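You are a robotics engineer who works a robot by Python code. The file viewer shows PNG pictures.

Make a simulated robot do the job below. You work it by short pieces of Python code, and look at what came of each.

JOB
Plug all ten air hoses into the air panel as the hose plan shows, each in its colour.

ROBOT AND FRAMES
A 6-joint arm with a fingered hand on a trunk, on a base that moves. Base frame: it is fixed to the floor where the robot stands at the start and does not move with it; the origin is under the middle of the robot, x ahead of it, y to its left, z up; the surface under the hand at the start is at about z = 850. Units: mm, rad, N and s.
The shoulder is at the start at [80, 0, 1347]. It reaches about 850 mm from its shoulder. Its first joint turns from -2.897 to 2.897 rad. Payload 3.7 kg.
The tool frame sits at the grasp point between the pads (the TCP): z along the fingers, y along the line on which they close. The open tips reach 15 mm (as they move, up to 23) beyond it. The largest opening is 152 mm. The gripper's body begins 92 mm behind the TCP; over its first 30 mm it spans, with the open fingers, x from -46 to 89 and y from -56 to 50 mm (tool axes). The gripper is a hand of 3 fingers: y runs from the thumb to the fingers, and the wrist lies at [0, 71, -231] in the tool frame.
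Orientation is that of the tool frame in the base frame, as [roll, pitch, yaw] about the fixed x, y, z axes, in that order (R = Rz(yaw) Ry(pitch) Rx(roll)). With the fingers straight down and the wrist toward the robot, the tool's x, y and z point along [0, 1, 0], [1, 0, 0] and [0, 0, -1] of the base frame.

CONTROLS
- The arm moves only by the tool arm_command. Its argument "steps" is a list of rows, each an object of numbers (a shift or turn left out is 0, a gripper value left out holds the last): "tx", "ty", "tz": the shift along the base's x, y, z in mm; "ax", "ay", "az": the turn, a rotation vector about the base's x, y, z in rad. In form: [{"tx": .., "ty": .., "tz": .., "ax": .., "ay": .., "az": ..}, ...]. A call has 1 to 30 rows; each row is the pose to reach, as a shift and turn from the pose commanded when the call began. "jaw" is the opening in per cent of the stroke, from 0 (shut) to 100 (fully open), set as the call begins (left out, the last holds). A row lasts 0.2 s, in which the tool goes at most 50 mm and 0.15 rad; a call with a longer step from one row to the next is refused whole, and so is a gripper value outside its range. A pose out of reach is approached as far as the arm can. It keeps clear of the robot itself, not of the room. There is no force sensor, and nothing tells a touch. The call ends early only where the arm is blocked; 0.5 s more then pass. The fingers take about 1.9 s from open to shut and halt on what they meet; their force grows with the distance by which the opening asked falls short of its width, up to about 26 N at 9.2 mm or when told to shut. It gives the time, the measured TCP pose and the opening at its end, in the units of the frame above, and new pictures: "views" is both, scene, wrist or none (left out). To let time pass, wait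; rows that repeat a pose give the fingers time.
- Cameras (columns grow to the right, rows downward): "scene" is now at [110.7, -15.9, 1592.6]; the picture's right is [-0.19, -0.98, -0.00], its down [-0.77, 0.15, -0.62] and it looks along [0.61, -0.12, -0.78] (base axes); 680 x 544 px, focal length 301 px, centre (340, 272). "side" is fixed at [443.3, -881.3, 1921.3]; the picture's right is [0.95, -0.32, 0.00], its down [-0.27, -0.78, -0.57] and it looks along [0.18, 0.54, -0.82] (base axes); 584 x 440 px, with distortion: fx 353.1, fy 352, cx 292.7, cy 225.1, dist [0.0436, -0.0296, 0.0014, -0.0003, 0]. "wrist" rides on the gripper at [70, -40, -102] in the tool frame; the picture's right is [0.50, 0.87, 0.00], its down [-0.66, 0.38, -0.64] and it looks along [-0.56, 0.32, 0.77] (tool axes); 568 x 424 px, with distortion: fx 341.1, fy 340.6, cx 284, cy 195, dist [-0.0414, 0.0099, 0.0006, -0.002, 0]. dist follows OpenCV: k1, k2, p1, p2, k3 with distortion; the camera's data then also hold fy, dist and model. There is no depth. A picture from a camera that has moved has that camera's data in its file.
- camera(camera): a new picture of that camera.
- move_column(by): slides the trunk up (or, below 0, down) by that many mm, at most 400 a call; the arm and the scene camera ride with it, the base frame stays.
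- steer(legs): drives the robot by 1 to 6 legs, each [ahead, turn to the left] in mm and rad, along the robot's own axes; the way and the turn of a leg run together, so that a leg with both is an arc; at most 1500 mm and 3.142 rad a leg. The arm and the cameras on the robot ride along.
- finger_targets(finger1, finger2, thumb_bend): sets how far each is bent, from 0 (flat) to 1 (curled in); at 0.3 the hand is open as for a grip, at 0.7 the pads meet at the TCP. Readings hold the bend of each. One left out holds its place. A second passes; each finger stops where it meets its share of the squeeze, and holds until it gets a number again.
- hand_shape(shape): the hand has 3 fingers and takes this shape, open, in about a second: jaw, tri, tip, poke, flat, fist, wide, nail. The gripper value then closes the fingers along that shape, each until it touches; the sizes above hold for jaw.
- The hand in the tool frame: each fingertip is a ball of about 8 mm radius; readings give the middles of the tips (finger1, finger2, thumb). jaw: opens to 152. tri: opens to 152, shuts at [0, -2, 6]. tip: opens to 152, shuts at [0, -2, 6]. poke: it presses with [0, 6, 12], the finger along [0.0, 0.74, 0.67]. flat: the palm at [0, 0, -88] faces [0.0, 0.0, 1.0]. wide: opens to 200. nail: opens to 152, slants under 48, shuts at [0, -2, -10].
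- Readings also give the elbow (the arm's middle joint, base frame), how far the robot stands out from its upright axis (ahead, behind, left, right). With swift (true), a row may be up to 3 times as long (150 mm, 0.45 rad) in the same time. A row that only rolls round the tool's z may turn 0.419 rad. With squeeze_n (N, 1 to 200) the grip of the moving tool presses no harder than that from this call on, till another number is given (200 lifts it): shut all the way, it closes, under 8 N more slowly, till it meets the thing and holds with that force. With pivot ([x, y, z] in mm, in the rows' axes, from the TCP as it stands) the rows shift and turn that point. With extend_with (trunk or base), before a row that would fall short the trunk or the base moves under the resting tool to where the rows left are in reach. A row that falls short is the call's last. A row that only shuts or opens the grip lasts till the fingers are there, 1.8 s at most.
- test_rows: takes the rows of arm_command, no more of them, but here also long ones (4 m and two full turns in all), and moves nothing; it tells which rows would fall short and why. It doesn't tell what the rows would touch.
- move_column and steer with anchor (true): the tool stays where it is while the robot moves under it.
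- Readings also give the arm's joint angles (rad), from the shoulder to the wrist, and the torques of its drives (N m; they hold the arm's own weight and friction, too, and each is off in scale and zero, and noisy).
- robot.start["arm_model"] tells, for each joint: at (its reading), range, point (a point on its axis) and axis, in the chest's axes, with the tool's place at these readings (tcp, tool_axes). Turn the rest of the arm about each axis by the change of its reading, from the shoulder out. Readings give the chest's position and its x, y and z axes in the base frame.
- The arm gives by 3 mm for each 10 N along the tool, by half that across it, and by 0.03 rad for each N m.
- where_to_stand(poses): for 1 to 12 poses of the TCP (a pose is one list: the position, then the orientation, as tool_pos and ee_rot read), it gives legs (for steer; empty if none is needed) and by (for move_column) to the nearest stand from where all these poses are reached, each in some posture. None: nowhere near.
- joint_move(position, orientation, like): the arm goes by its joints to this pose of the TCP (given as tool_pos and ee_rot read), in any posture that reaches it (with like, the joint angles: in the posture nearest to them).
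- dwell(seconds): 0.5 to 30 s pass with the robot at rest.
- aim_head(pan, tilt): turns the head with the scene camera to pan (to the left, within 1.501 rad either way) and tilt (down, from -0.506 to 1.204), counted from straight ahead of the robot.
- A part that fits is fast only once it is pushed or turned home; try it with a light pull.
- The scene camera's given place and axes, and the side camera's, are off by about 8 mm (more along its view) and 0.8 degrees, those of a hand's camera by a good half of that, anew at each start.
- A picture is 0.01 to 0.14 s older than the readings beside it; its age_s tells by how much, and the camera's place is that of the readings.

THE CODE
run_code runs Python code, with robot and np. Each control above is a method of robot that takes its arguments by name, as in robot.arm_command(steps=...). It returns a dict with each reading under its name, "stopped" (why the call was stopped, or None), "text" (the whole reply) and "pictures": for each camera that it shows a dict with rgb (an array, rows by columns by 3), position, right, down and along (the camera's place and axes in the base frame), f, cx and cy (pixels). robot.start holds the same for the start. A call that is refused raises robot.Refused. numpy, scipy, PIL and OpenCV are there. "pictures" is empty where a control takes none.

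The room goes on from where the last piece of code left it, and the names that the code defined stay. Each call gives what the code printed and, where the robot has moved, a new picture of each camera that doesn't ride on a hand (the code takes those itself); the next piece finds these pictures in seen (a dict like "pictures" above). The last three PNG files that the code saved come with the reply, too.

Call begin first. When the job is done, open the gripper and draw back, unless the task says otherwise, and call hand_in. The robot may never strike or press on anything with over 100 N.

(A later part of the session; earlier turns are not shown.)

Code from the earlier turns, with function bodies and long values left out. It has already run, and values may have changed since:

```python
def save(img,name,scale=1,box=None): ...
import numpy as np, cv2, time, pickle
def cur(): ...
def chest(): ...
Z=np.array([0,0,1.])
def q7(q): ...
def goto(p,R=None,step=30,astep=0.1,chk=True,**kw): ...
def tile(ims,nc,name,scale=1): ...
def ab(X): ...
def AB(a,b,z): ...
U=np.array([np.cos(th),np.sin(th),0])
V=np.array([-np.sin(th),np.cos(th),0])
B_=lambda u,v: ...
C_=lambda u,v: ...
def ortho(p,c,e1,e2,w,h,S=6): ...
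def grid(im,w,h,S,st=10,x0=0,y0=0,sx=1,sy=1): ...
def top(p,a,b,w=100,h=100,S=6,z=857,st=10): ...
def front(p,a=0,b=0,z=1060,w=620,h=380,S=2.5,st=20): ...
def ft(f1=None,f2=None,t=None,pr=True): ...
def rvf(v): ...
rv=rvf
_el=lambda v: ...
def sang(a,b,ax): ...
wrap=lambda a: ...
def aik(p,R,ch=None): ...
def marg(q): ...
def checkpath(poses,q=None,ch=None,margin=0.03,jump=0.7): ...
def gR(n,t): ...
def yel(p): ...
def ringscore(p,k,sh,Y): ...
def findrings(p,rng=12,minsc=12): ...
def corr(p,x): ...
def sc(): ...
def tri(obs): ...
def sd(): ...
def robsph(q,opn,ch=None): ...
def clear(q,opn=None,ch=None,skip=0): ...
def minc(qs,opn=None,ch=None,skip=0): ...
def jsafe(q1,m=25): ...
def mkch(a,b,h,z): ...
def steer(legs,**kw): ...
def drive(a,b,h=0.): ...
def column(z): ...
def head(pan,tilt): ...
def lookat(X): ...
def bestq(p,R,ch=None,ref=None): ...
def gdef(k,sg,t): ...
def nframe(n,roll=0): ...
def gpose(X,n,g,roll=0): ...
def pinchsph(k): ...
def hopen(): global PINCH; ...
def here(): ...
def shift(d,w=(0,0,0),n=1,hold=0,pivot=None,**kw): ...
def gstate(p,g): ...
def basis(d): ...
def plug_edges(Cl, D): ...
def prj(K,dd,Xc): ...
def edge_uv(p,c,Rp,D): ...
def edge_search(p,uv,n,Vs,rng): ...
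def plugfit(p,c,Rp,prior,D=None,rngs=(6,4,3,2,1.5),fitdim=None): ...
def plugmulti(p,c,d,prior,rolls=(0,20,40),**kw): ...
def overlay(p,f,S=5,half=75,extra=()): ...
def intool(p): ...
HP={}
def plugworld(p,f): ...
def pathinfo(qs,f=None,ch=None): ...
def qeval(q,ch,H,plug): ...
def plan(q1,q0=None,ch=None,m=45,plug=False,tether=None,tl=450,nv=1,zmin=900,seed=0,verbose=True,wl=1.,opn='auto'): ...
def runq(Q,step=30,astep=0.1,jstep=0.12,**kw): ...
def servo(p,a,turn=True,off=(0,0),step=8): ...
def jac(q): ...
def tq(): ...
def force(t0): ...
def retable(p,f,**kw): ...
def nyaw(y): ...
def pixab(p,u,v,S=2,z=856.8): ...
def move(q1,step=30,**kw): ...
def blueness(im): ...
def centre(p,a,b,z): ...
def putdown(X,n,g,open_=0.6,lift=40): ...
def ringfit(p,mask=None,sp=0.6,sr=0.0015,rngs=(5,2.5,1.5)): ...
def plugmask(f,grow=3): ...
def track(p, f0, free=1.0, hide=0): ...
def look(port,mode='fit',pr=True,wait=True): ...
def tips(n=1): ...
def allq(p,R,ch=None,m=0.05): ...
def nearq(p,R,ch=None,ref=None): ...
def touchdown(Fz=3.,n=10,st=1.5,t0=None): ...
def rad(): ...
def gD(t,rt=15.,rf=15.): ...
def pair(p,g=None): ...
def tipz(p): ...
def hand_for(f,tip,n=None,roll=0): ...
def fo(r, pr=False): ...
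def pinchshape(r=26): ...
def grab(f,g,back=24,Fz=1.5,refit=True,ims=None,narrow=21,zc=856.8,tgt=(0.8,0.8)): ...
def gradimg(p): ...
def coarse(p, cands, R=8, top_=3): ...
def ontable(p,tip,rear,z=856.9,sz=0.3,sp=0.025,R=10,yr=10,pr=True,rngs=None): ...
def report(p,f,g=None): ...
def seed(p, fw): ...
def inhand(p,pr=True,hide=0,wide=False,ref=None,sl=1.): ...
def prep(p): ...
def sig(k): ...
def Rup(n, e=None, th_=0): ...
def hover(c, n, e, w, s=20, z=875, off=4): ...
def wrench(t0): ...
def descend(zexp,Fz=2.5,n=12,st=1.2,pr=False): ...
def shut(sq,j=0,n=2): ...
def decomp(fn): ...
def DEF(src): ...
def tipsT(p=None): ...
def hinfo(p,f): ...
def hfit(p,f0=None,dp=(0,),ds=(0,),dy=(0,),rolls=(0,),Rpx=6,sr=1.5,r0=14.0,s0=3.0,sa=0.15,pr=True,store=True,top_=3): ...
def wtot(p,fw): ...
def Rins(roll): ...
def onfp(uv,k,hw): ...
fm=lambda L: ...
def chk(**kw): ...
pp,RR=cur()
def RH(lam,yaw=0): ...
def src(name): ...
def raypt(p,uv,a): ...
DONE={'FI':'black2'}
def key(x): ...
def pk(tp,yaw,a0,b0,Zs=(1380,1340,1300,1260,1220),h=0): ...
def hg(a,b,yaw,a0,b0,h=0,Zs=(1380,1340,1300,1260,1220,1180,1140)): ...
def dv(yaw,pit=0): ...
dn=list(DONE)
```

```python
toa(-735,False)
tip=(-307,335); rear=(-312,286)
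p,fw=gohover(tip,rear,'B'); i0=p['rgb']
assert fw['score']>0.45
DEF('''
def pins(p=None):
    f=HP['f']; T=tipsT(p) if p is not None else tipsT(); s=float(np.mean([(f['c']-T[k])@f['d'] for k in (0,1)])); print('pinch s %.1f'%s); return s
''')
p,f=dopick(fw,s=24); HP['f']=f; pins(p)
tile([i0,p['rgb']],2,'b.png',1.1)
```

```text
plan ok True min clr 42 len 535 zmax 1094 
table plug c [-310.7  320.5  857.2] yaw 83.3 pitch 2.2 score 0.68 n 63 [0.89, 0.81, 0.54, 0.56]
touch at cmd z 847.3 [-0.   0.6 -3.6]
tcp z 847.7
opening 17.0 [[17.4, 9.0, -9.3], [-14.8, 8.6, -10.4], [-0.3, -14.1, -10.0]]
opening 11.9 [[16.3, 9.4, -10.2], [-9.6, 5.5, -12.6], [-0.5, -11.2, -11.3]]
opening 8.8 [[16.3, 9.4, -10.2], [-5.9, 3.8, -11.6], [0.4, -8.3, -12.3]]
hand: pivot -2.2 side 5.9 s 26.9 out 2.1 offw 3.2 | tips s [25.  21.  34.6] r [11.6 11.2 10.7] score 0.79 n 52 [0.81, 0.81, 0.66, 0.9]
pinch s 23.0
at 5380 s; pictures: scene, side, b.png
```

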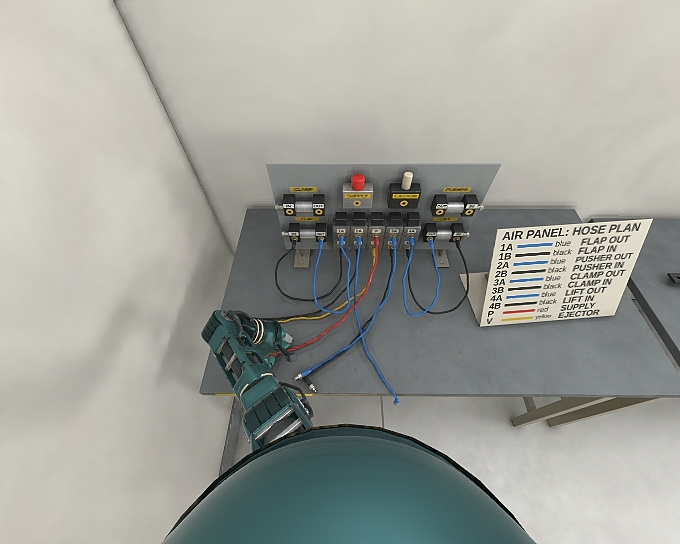

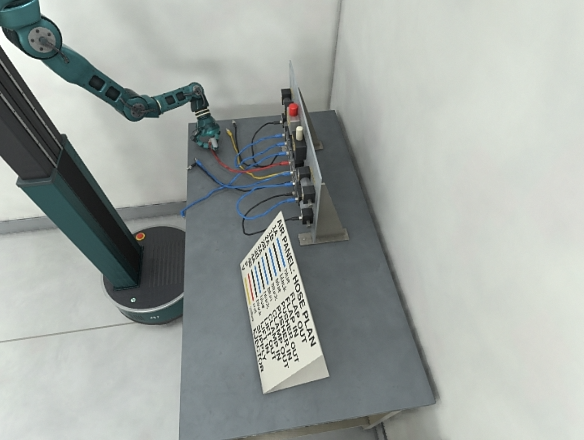

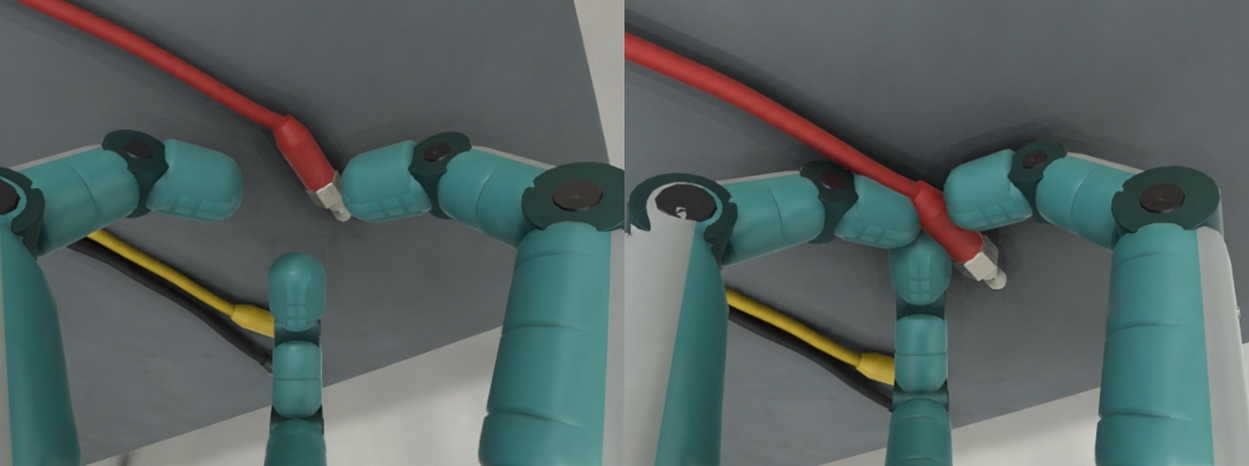

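```python
shift(8*U-15*V+25*Z,n=4)
pp([((-305,275,945),dv(95,15))],dev=(0,),pr=False)
toa(-785,True)
Rp=rv(U*np.radians(-25))@RH(56,0)
w=[((-290,190,1060),dv(105,40)),((-250,90,1150),dv(100,68)),((-190,20,1175),dv(0,75)),((-125,5,1160),dv(0,55))]
ps=plugplan(w,dev=(0,15),last=Rp)
```

```text
clr (np.float64(61.411562819233836), 'table')
[-290.  190. 1060.] dev 15 q [-0.14  0.17  2.09 -0.29 -1.75 -1.7 ] qm 0.25 z-axis [ 0.33  0.46 -0.83]
[-250.   90. 1150.] dev 15 q [ 0.16  0.04  2.31 -0.12 -1.56 -1.17] qm 0.26 z-axis [ 0.84  0.37 -0.4 ]
[-190.   20. 1175.] dev 15 q [ 0.06  0.28  2.12 -0.46 -1.81 -0.63] qm 0.19 z-axis [ 0.91 -0.09 -0.4 ]
[-125.    5. 1160.] dev 0 q [ 0.04  0.54  1.73 -0.43 -1.91 -0.32] qm 0.10 z-axis [ 0.83 -0.24 -0.51]
at 5384 s; pictures: scene, side
```

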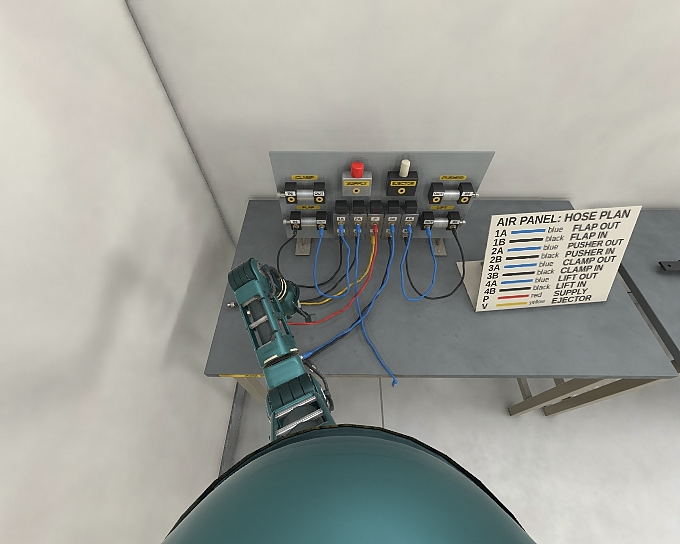

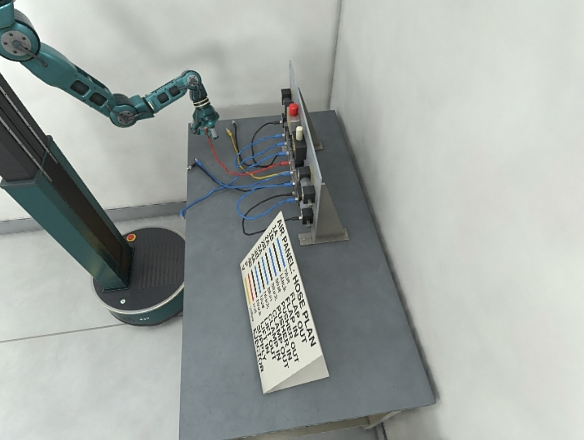

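```python
pp(w,dev=(0,15),last=Rp,pr=False,step=12)
p,f=hchk(); save(p['rgb'],'b.png',1.2); zoomside()
```

```text
clr (np.float64(107.3991369830609), 'panel')
hand: pivot -0.9 side 5.2 s 28.0 out 3.2 offw 3.0 | tips s [26.4 22.  35.7] r [12.  11.9 10.6] score 0.54 n 59 [0.42, 0.51, 0.69, 0.93]
at 5395 s; pictures: scene, side, b.png, z.png
```

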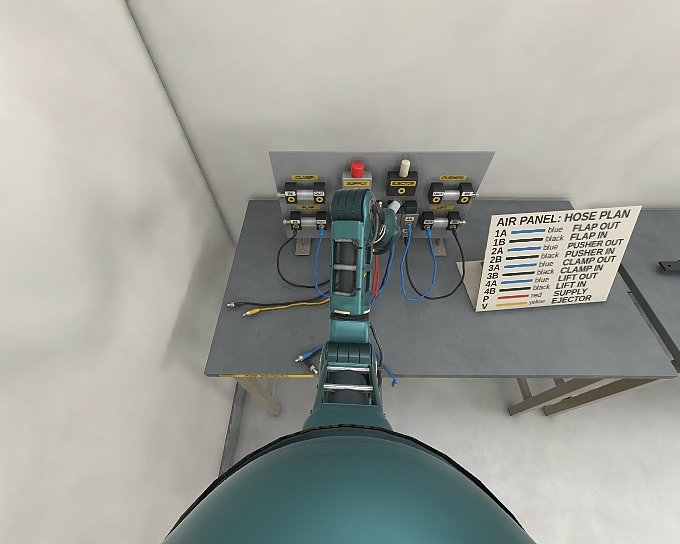

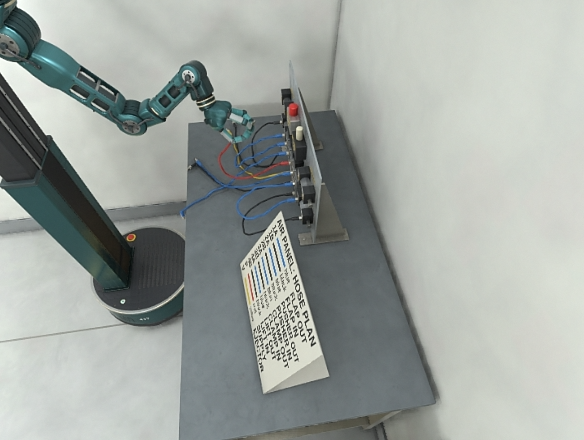

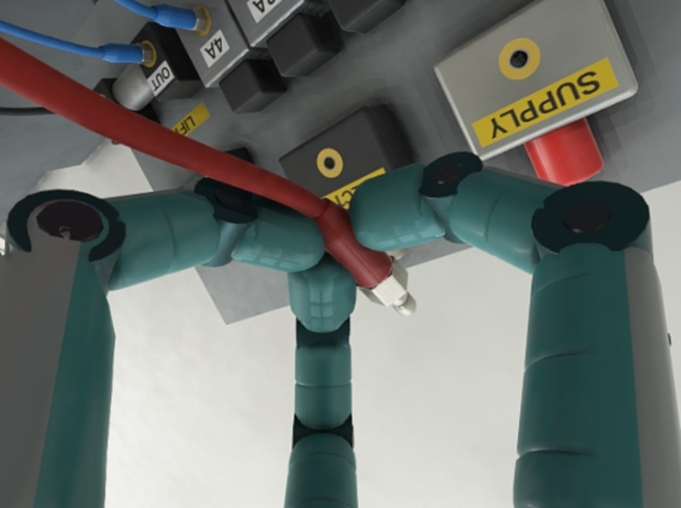

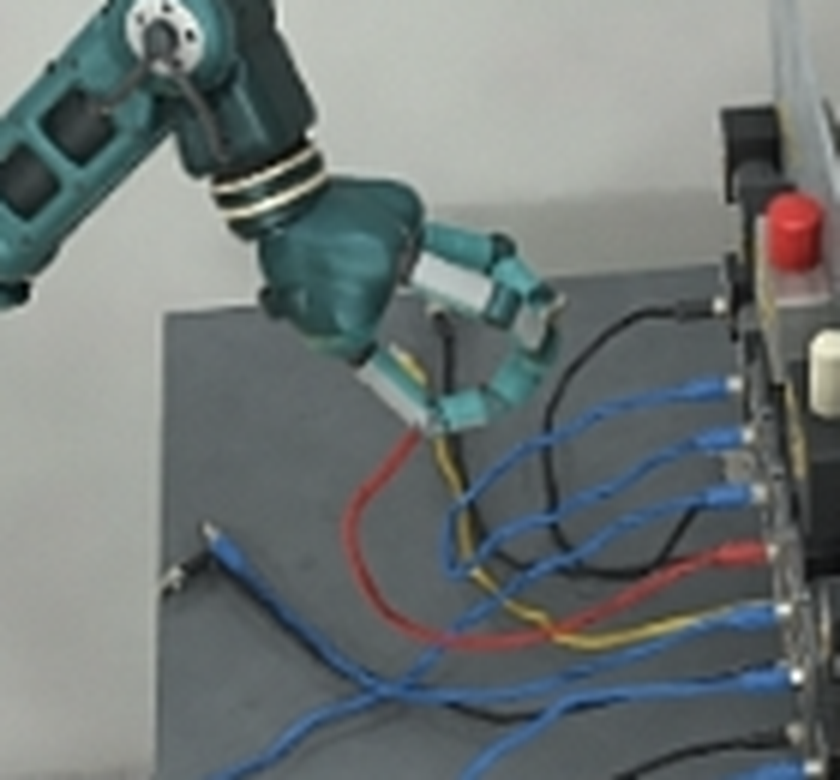

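```python
print([(ro,insmarg('SU',ro,chest())) for ro in (-45,-40,-35,-30)])
X=AB(-110,-20,1165); R=rv(U*np.radians(-38))@RH(54,0)
goto(X,R,step=10,astep=0.05,hold=1)
p,f=hchk(); i0=p['rgb']
p,f=topinch(t=0.42); HP['f']=f
tile([i0,p['rgb']],2,'b.png',1.1)
```

```text
[(-45, 0.07), (-40, 0.14), (-35, 0.18), (-30, 0.15)]
hand: pivot -1.3 side 5.1 s 27.9 out 3.1 offw 3.1 | tips s [26.3 21.9 35.6] r [11.9 11.9 10.7] score 0.54 n 59 [0.48, 0.48, 0.68, 0.98]
opening 7.9 [[15.7, 8.8, -8.9], [-7.4, 4.2, -12.1], [0.4, -8.3, -12.3]]
{'thumb_bend': 0.42} bend [0.71, 0.75, 0.38] tips [[15.7, 8.8, -8.9], [-8.0, 3.4, -11.4], [-0.6, -50.0, 2.2]] open 47.4
pinch: phi 0.2 side -4.2 s 23.1 out 1.5 ox 0.2 gap 24.4 score 0.64
at 5400 s; pictures: scene, side, b.png
```

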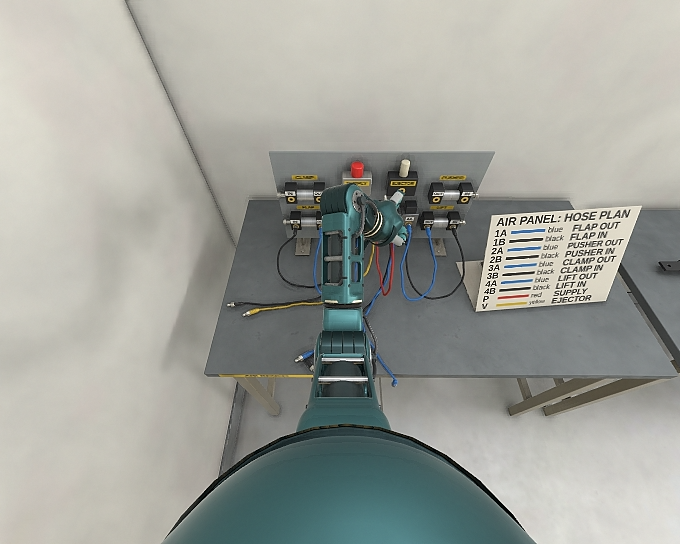

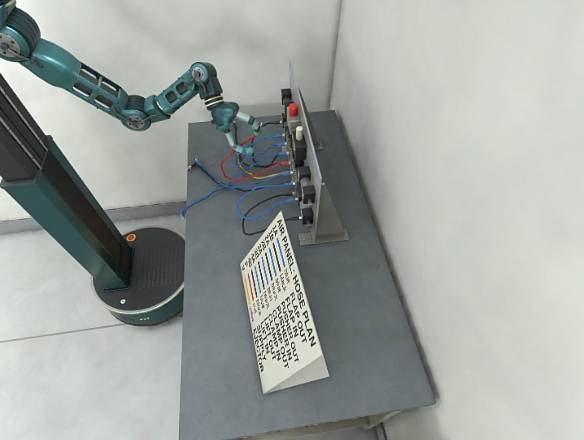

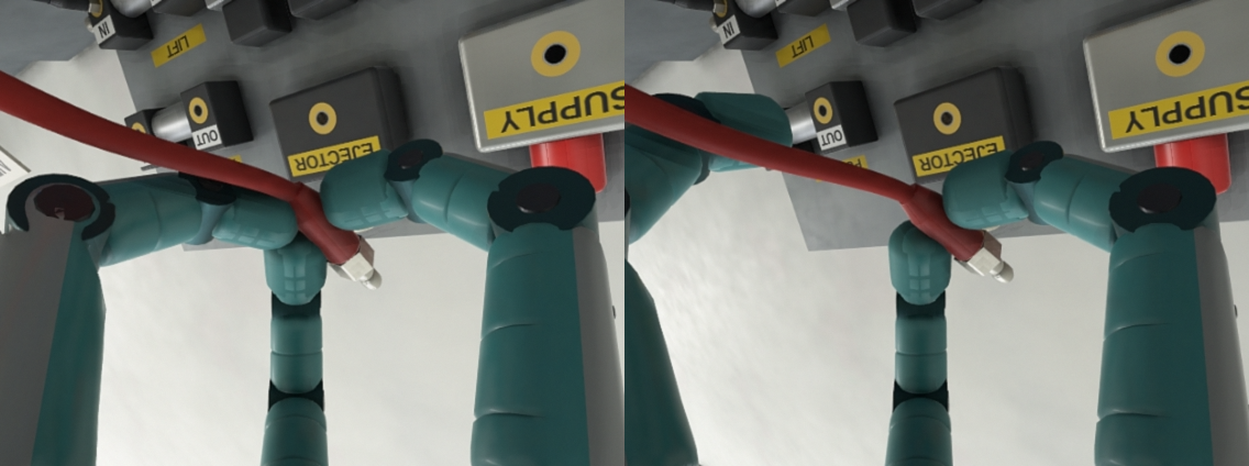

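```python
ft(t=0.3,pr=False)
ok=insert('SU',-33,pinch=False); print(ok)
```

```text
pinch: phi -0.5 side -6.7 s 22.6 out 1.2 ox -0.6 gap 23.3 score 0.66
ent yaw 4.0 handa -4.0 plugs (np.float64(57.5), 'P', 'f2.0') qm None None
fin yaw 2.0 handa -9.9 plugs (np.float64(56.6), 'P', 'f2.0') qm 0.37 {}
check first
False
at 5401 s; pictures: scene, side, b.png
```

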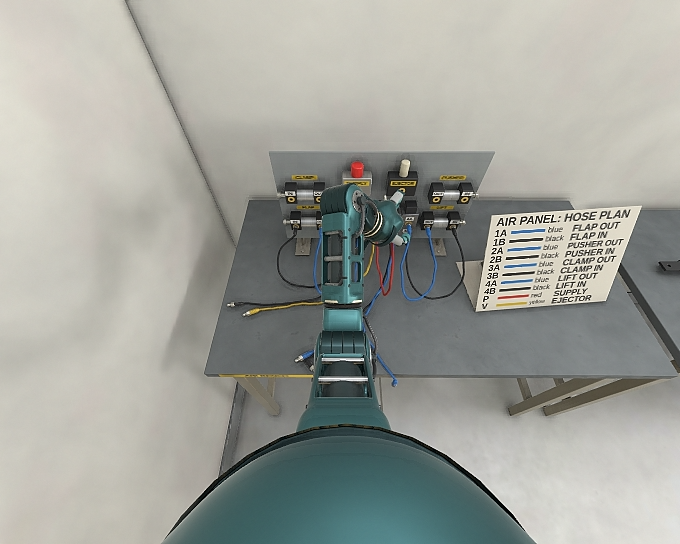

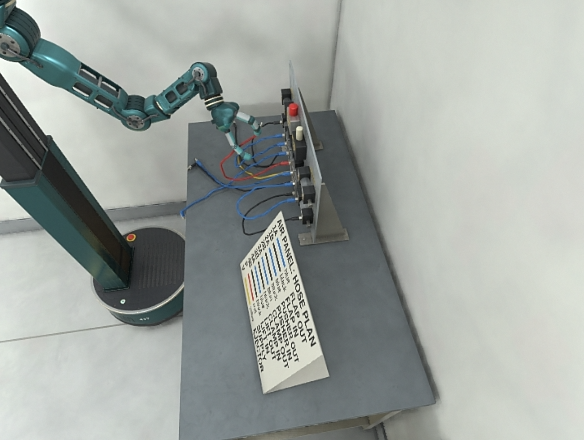

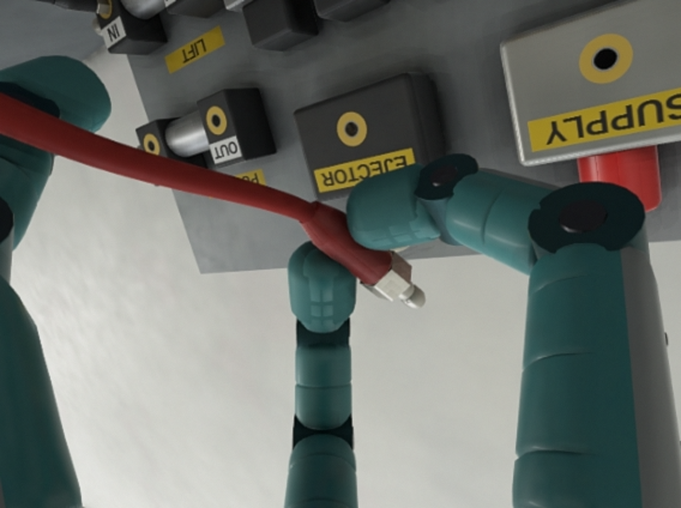

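```python
DEF('''
def beststand(port,rolls,lam0s=(42,46),lam1=60,As=range(-800,-690,10),pr=True):
    B=base(); out=[]
    for ro in rolls:
        for l0 in lam0s:
            E=plan_entry(port,roll=ro,lam0=l0,lam1=lam1,pr=False); (P0,R0),(P1,R1)=E['ent'],E['fin']
            ps=[(P0+3*U,R0),(P0-22*U,R0),(P1+10*U,R1),(P1-45*U,R1),cur()]
            for a0 in As:
                ch=mkch(a0,B[1],B[2],B[3]); qs=[bestq(X,R,ch) for X,R in ps]
                if any(q is None for q in qs): continue
                out.append((round(float(min(min(qm(q) for q in qs[:4]),qm(qs[4])+0.08)),2),a0,ro,l0))
    out.sort(reverse=True)
    if pr: print(out[:8])
    return out
''')
o=beststand('SU',(-33,-25))
```

```text
[(0.23, -760, -33, 46), (0.22, -760, -25, 46), (0.22, -770, -25, 46), (0.21, -750, -33, 46), (0.19, -750, -25, 46), (0.19, -770, -33, 46), (0.18, -740, -33, 46), (0.18, -760, -33, 42)]
at 5401 s; pictures: none, as the robot has not moved
```

```python
toa(-758,True)
ok=insert('SU',-33,pinch=False,lam0=44); print(ok)
```

```text
pinch: phi -0.3 side -6.8 s 22.6 out 1.1 ox -0.6 gap 23.3 score 0.64
ent yaw 5.0 handa -3.9 plugs (np.float64(54.5), 'P', 'f2.0') qm 0.25 {}
fin yaw 2.0 handa -9.8 plugs (np.float64(56.5), 'P', 'f2.0') qm 0.44 {}
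  ball [-11.9   1.3  -1.7] yaw 19.7 pitch 37.8 phi -0.3 score 0.76 rings 198
  ball [-4.   0.6  0.2] yaw 19.1 pitch 37.4 phi 0.4 score 0.82 rings 164
  feed [-1.4  0.4 -0.2] F [-0.2  0.3  0.7] phi 0.8 sd -7.3
  feed [-0.7  0.3  0.2] F [1.8 0.7 1.7] phi 0.8 sd -7.1
  feed [-0.5  0.3  0.2] F [2.8 1.1 2.9] phi 0.2 sd -6.8
in True
  arc [-24.  -10.8 -18.1] |31.9| th 45 F [2.3 1.8 3.7] Fa 4.5 Fp 1.3 gap 24.5
  arc [-25.2 -10.1 -16.4] |31.7| th 41 F [3.3 2.3 4.3] Fa 5.7 Fp 1.5 gap 24.5
  arc [-27.7  -8.6 -13.2] |31.8| th 34 F [1.8 2.  2.6] Fa 3.3 Fp 1.7 gap 23.7
  arc [-28.4  -7.1 -12. ] |31.7| th 31 F [2.5 2.  3.2] Fa 4.1 Fp 2.0 gap 23.0
  arc [-29.8  -5.4  -9.8] |31.8| th 25 F [2.5 1.7 2.9] Fa 3.7 Fp 2.0 gap 23.0
  arc [-30.1  -4.3  -7.6] |31.3| th 21 F [3.7 1.6 3.4] Fa 4.8 Fp 2.2 gap 23.3
  arc [-30.4  -3.4  -6. ] |31.2| th 18 F [4.2 1.3 4.2] Fa 5.3 Fp 2.9 gap 23.3
  arc [-30.7  -2.3  -5.6] |31.3| th 16 F [4.4 1.1 4.3] Fa 5.5 Fp 3.1 gap 22.3
  arc [-30.6   0.2  -3.3] |30.8| th 11 F [4.9 0.5 3.9] Fa 5.6 Fp 2.9 gap 22.0
  arc [-28.4   2.4  -0.9] |28.5| th 7 F [ 3.7 -1.1  3.7] Fa 4.2 Fp 3.4 gap 23.3
pinch [-27.9   2.6  -1.8] dep 7.6 F [ 4.4 -0.8  2.3] gap 23.3
True
at 5429 s; pictures: scene, side, a.png, c.png, d.png
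```

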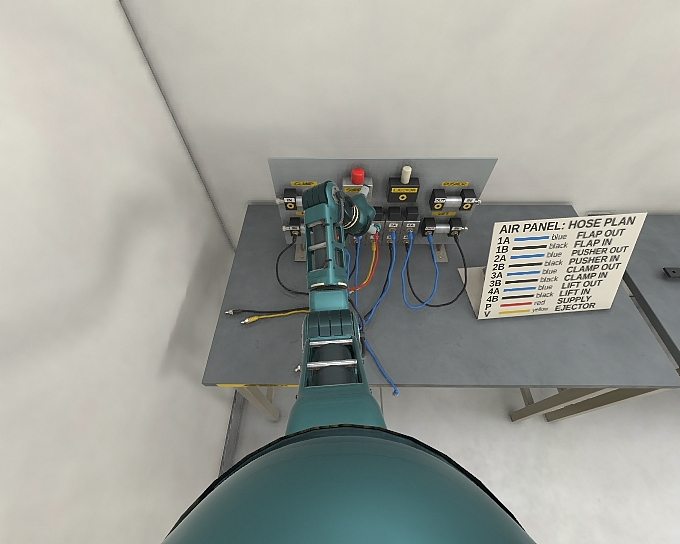

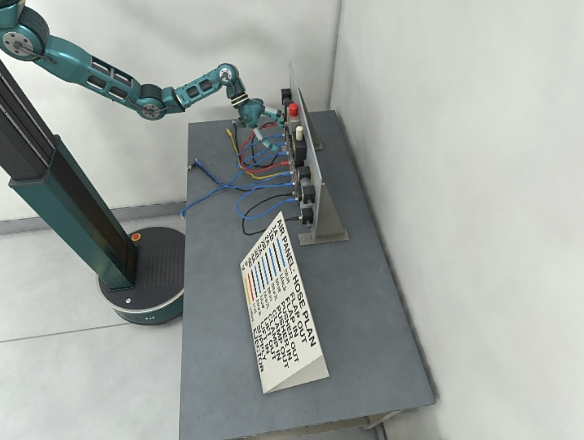

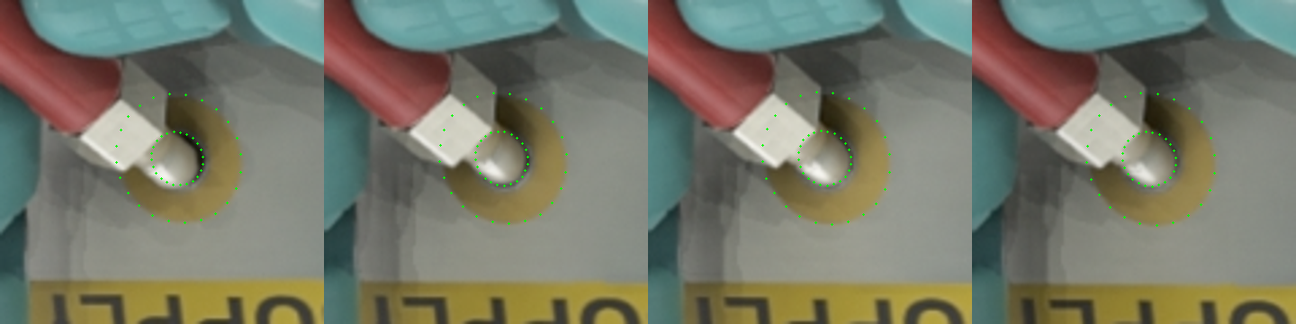

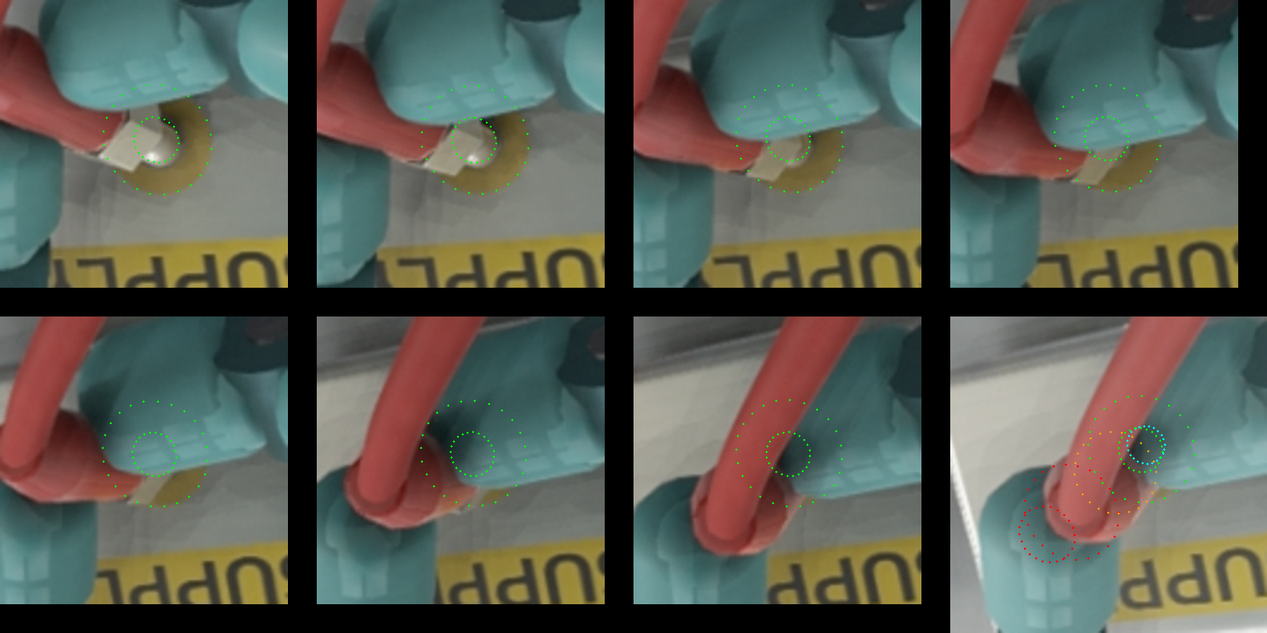

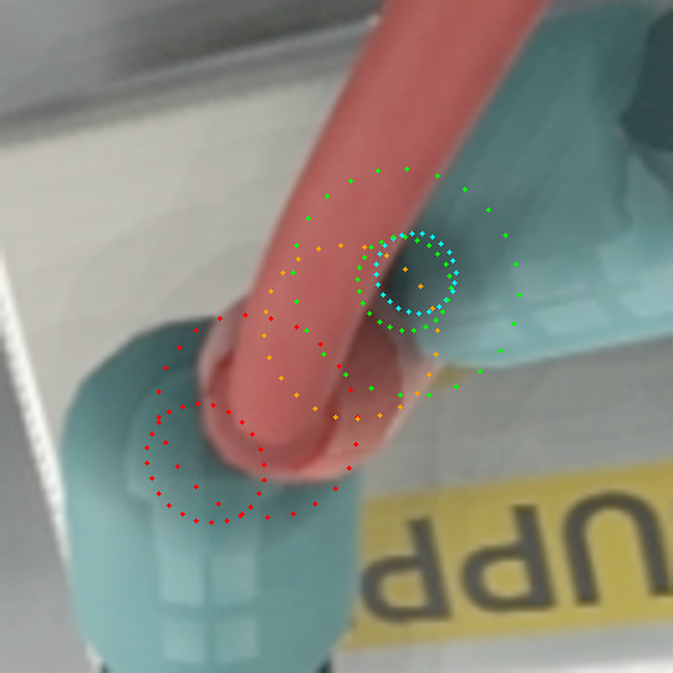

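```python
finish((0.0,-0.6)); zoomside()
```

```text
pinch [-27.9   2.6  -1.8] dep 7.6 F [ 4.6 -0.8  2.2] gap 23.3
pinch [-27.7   1.7  -1.9] dep 7.9 F [ 6.2 -2.   2.9] gap 23.8
pinch [-25.7   1.5  -1.2] dep 9.8 F [ 8.  -3.   3.5] gap 23.8
pinch [-25.3   1.6  -0.9] dep 10.3 F [11.1 -3.9  4.5] gap 23.8
pinch [-25.1   1.3  -0.6] dep 10.4 F [12.4 -4.1  4.5] gap 23.7
pinch [-24.1   1.1  -0.8] dep 11.4 F [14.4 -4.4  4.5] gap 23.7
pinch [-23.6   1.   -0.9] dep 11.9 F [17.6 -5.4  4.3] gap 23.7
pinch [-22.5   0.8  -0.7] dep 13.0 F [20.7 -5.8  3.9] gap 23.3
pinch [-19.7   1.1   0.1] dep 15.8 F [16.8 -5.   4.8] gap 24.9
  click
pinch [-19.7   1.2  -0.2] dep 15.9 F [19.5 -5.7  3.7] gap 24.9
handa -3.2
click 7
SU depth 12.6 yaw -0.2 pitch 0.4 score 0.52 n 62
at 5447 s; pictures: scene, side, b.png, a.png, z.png
```

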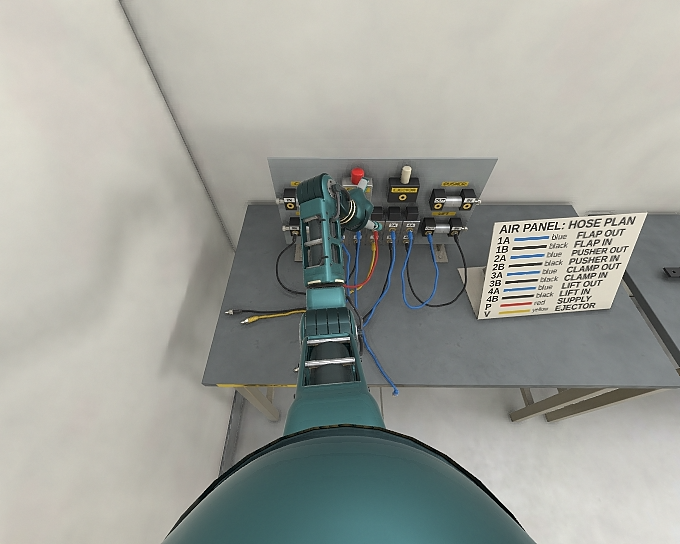

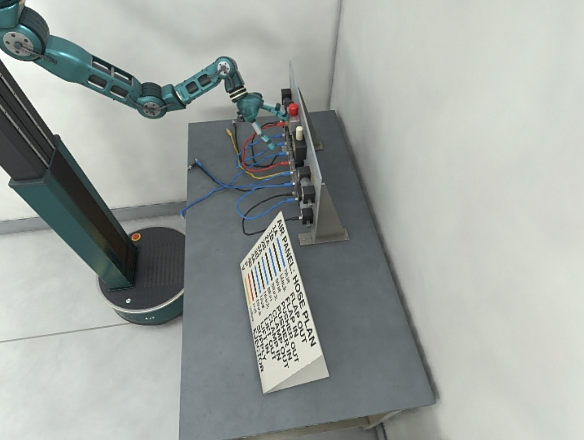

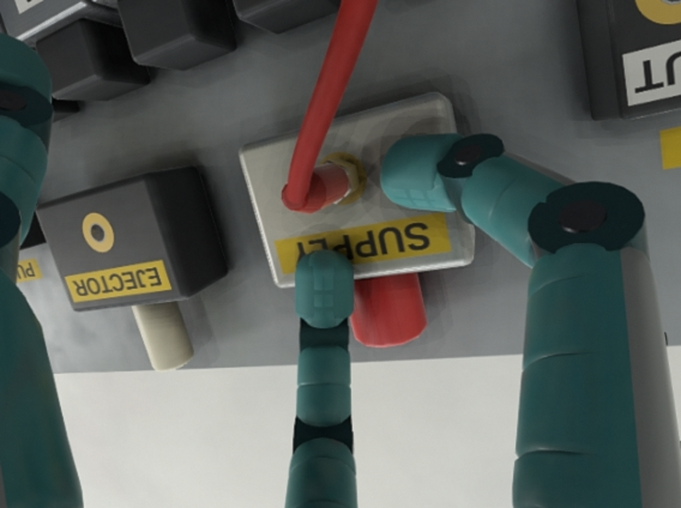

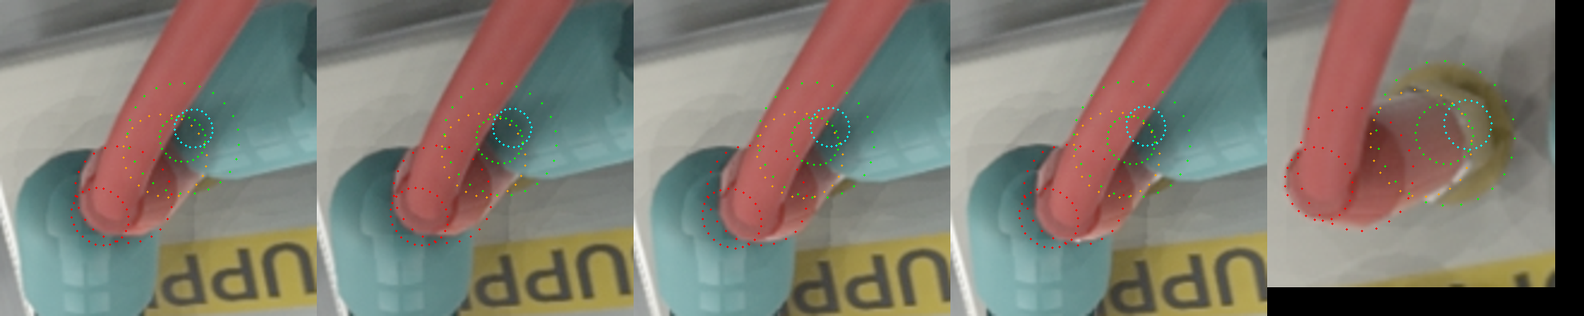

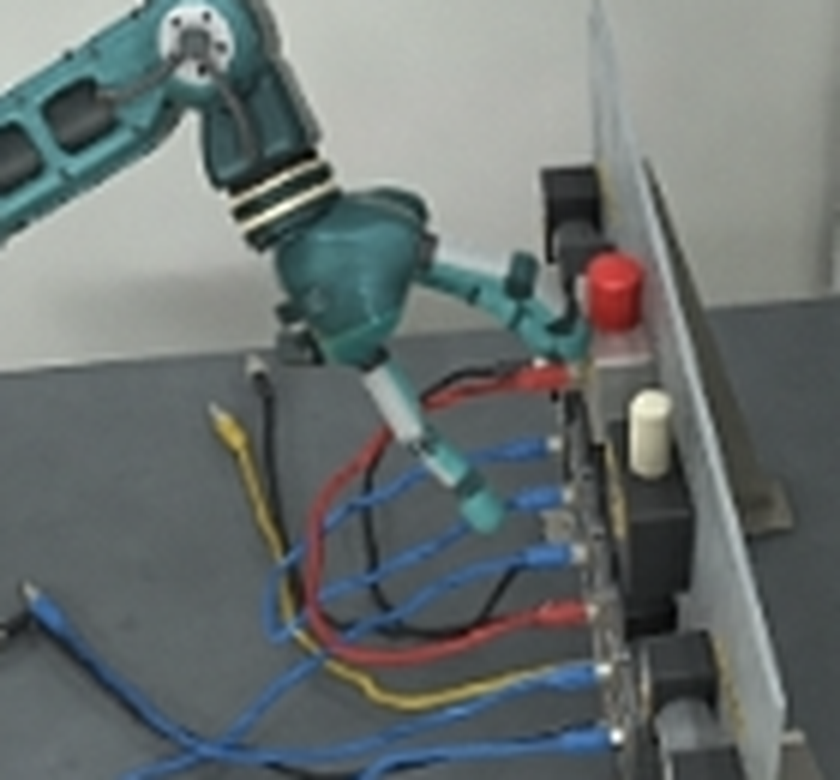

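```python
DONE['SU']=1
DEF('''
def backout(ds=((-30,-8,12),(-30,-8,35),(-20,0,35)),dl=4):
    X,R=cur(); ps=[]; ims=[]; ax=R[:,0].copy()
    for i,d in enumerate(ds):
        X=X+d[0]*U+d[1]*V+d[2]*Z; R=rv(-V*np.radians(dl))@R; ps.append((X,R))
    r=via(ps,go=False); print(r[0],minc(r[1][1:],40)); assert r[0]
    for pz in ps:
        via([pz],step=9); ims.append(wr(usepnp=False)['rgb'])
    tile(ims,3,'c.png',0.7)
''')
backout()
shape('nail',24)
p=steeplook('SU',['SU'],offs=[(-70,-130,60),(-70,130,60),(-80,-100,110),(-80,100,110),(-80,0,150)],zmin=1120)
```

```text
True (np.float64(30.092815105764522), 'panel')
(np.float64(0.1930368805934693), array([ 0.442,  0.572,  0.978,  1.98 , -1.043,  1.623]), (-70, -130, 60), 20, 0.35, 37, array([ -58.,   50., 1145.]))
plan ok True min clr 34 len 115 zmax 1221
at 5467 s; pictures: scene, side, c.png, a.png, b.png
```

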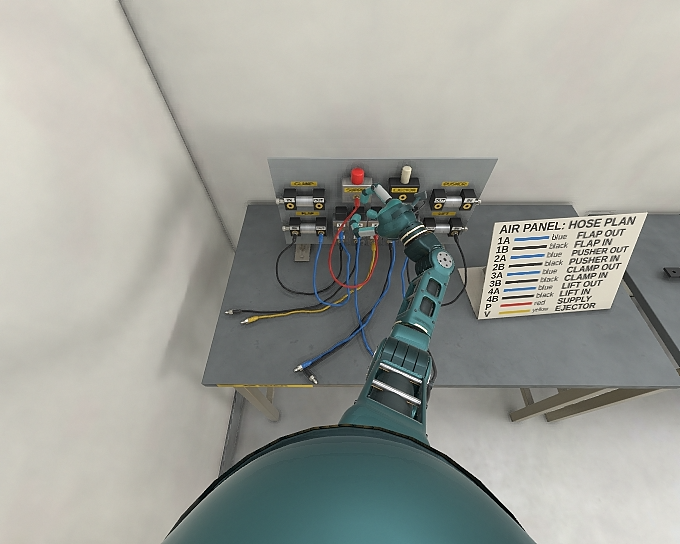

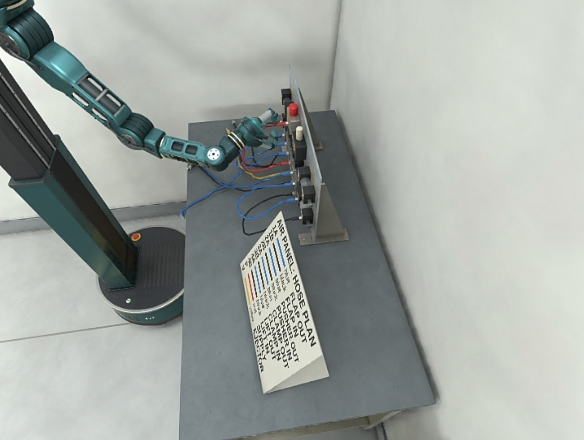

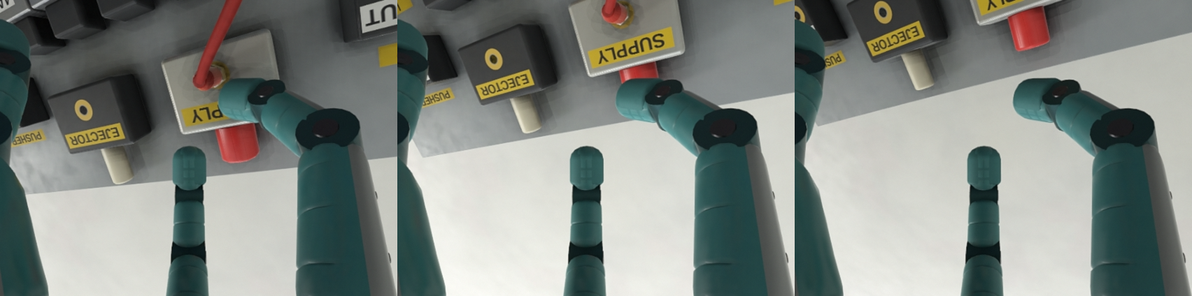

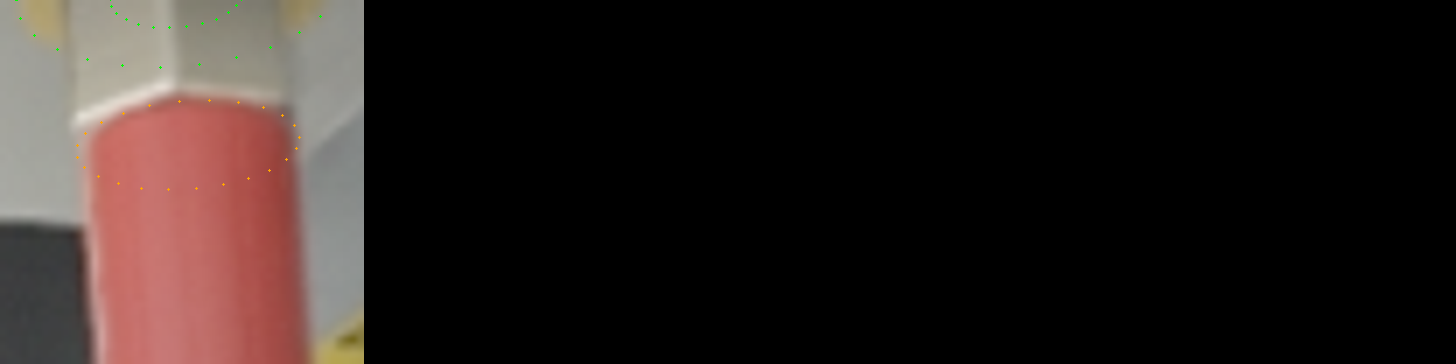

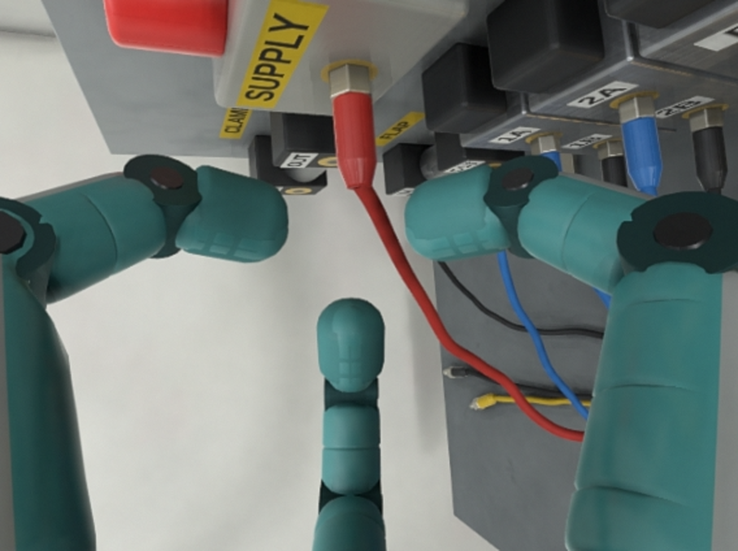

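```python
X,R=cur(); print(R[:,2]@U,R[:,2]@V,R[2,2])
shift(-70*R[:,2]+25*Z,n=5)
move(bestq(AB(-260,0,1230),RH(75,0)),zmin=1150)
move(bestq(AB(-300,330,1060),RH(35,30)),zmin=1050)
toa(-650,True)
tip=(-238,407); rear=(-220,360)
picksearch(tip,rear,As=(-650,-630),Bs=(100,),Zs=(1467,1420),gs='B')
survey(b=150,w=720,a=-230,h=480,S=1.6)
```

```text
0.6872814495813308 0.6454206724230594 -0.3332812095968672
Traceback (most recent call last):
  File "code632", line 3, in <module>
    move(bestq(AB(-260,0,1230),RH(75,0)),zmin=1150)
    ~~~~^^^^^^^^^^^^^^^^^^^^^^^^^^^^^^^^^^^^^^^^^^^
TypeError: 'NoneType' object is not subscriptable
at 5468 s; pictures: scene, side
```

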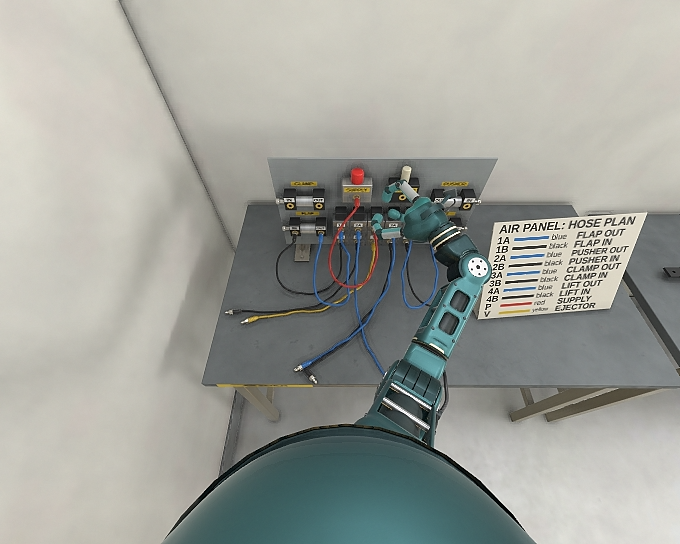

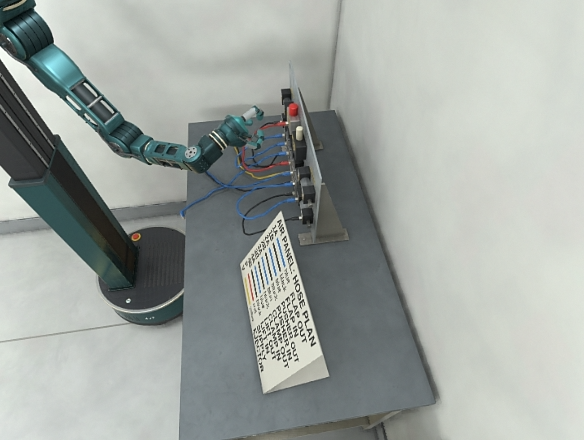

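```python
DEF('''
LOOPS={'lowL':([-205,60,850],[0,300,1010]),'lowR':([-230,-260,850],[0,-60,1010]),'mid':([-150,-60,850],[0,60,1010]),'red':([-225,-5,900],[0,105,1080]),'red2':([-130,40,1000],[0,90,1140])}
class loops:
    def __enter__(s): OBST.update(LOOPS)
    def __exit__(s,*a):
        for k in LOOPS: OBST.pop(k,None)
def loopclr(q=None,opn=24):
    with loops(): c=clear(curq() if q is None else q,opn)
    k=min(LOOPS,key=c.get); return round(float(c[k])),k
def fmove(q,**kw):
    with loops(): move(q,**kw)
''')
print(ab(cur()[0]),loopclr())
shift(-30*U+45*Z,n=4); print(loopclr())
fmove(bestq(AB(-310,330,1020),RH(30,30)),zmin=1000)
toa(-650,True)
tip=(-238,407); rear=(-220,360)
picksearch(tip,rear,As=(-650,-630),Bs=(100,),Zs=(1467,1420),gs='B')
```

```text
[-105.277    3.559 1192.   ] (41, 'red2')
(84, 'red2')
Traceback (most recent call last):
  File "code633", line 15, in <module>
    fmove(bestq(AB(-310,330,1020),RH(30,30)),zmin=1000)
    ~~~~~^^^^^^^^^^^^^^^^^^^^^^^^^^^^^^^^^^^^^^^^^^^^^^
TypeError: 'NoneType' object is not subscriptable
at 5470 s; pictures: scene, side
```

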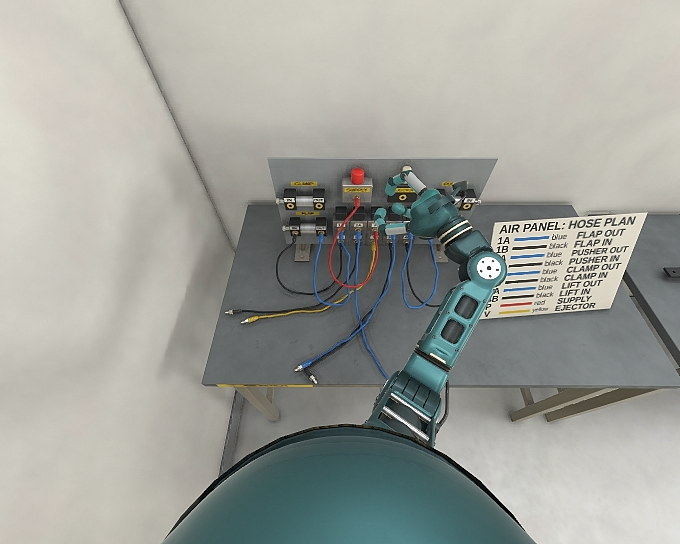

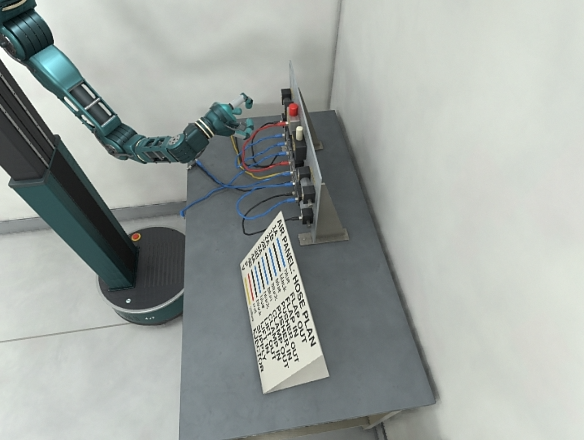

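```python
DEF('''
def prepick(tip,rear,g,a0,z0=1467,dz=45):
    B=base(); X,R=pickposes(tip,rear,g,22)[0]; ch=mkch(a0,B[1],B[2],z0); q=None
    for d in (dz,30,15,0):
        q=bestq(X+d*Z,R,ch)
        if q is not None and qm(q)>0.03: break
    print(q.round(2),ab(wfk(q)[0]).round())
    with loops(): ok=sweepok(q,[(B[0],B[1],B[3]),(a0,B[1],B[3]),(a0,B[1],z0)],m=8)
    assert ok
    fmove(q); toa(a0,False)
    if abs(z0-base()[3])>8: column(z0)
    goto(X,R,step=10,hold=1); p=wr(usepnp=False); fw=ontable(p,tip,rear); HP['g']=g
    return p,fw
''')
tip=(-238,407); rear=(-220,360)
picksearch(tip,rear,As=(-650,-630),Bs=(100,),Zs=(1467,1420),gs='B')
p,fw=prepick(tip,rear,'B',-630)
save(p['rgb'],'b.png',1.2)
```

```text
(40.0, 'B', -630, 100, 0, 1467, 0.28, 'wallL', 134)
(40.0, 'B', -630, 100, 0, 1420, 0.36, 'wallL', 134)
(40.0, 'B', -650, 100, 0, 1467, 0.21, 'wallL', 134)
(40.0, 'B', -650, 100, 0, 1420, 0.39, 'wallL', 134)
[-0.86  0.37  1.31 -0.7  -1.64 -1.67] [-349.  375.  925.]
sweep (16, 'lowL', array([-630.,   99., 1466.]))
plan ok True min clr 59 len 543 zmax 1238 
table plug c [-235.5  392.   857.2] yaw 112.0 pitch -0.2 score 0.63 n 56 [0.9, 0.71, 0.52, 0.53]
at 5486 s; pictures: scene, side, b.png
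```

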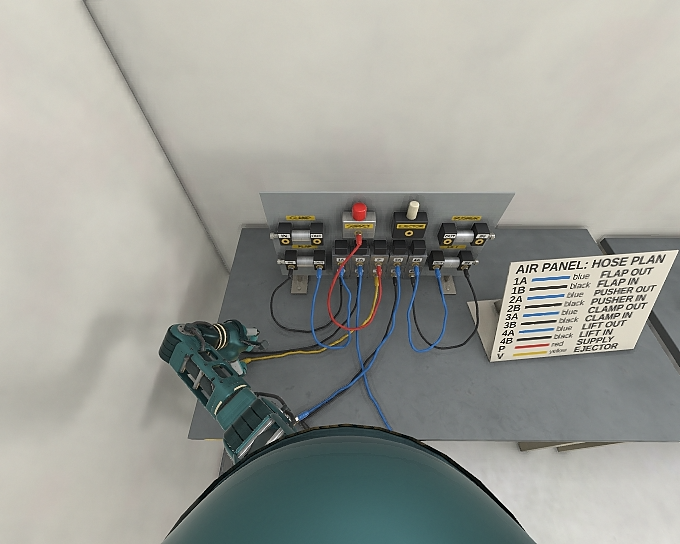

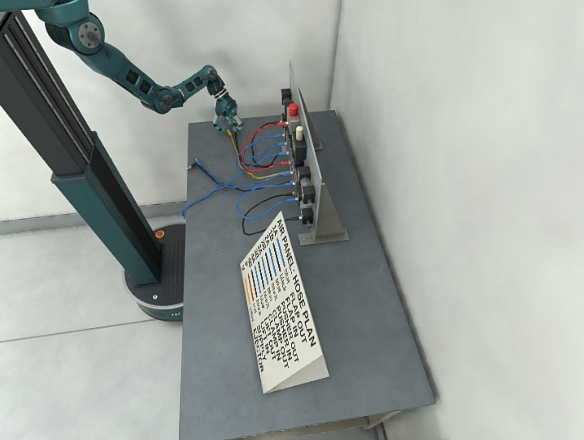

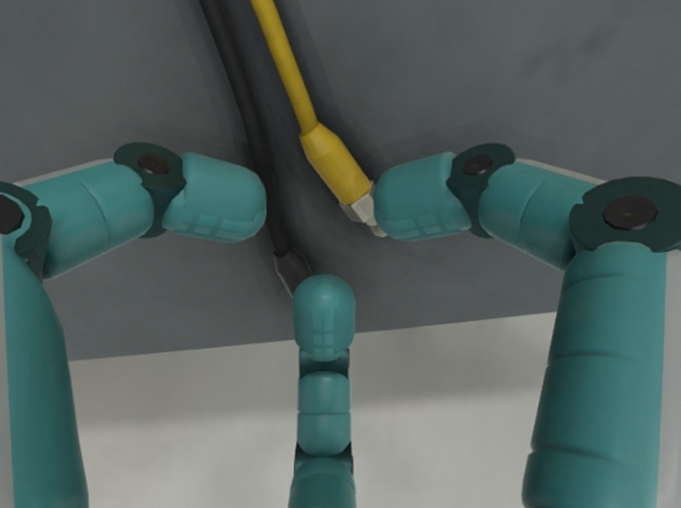

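```python
im=top(p,-220,385,130,100,7,z=854,st=10)
save(im,'a.png',1)
e,w=GRIPS['B']; X,R=hover(fw['c'],nyaw(fw['yaw']),e,w,s=24,z=848,off=5)
print(ab(X),[ab(X+R@t).round(0) for t in tipsT(p)])
```

```text
[-221.871  371.617  848.   ] [array([-246.,  361.,  858.]), array([-217.,  398.,  858.]), array([-201.,  355.,  858.])]
at 5486 s; pictures: a.png
```

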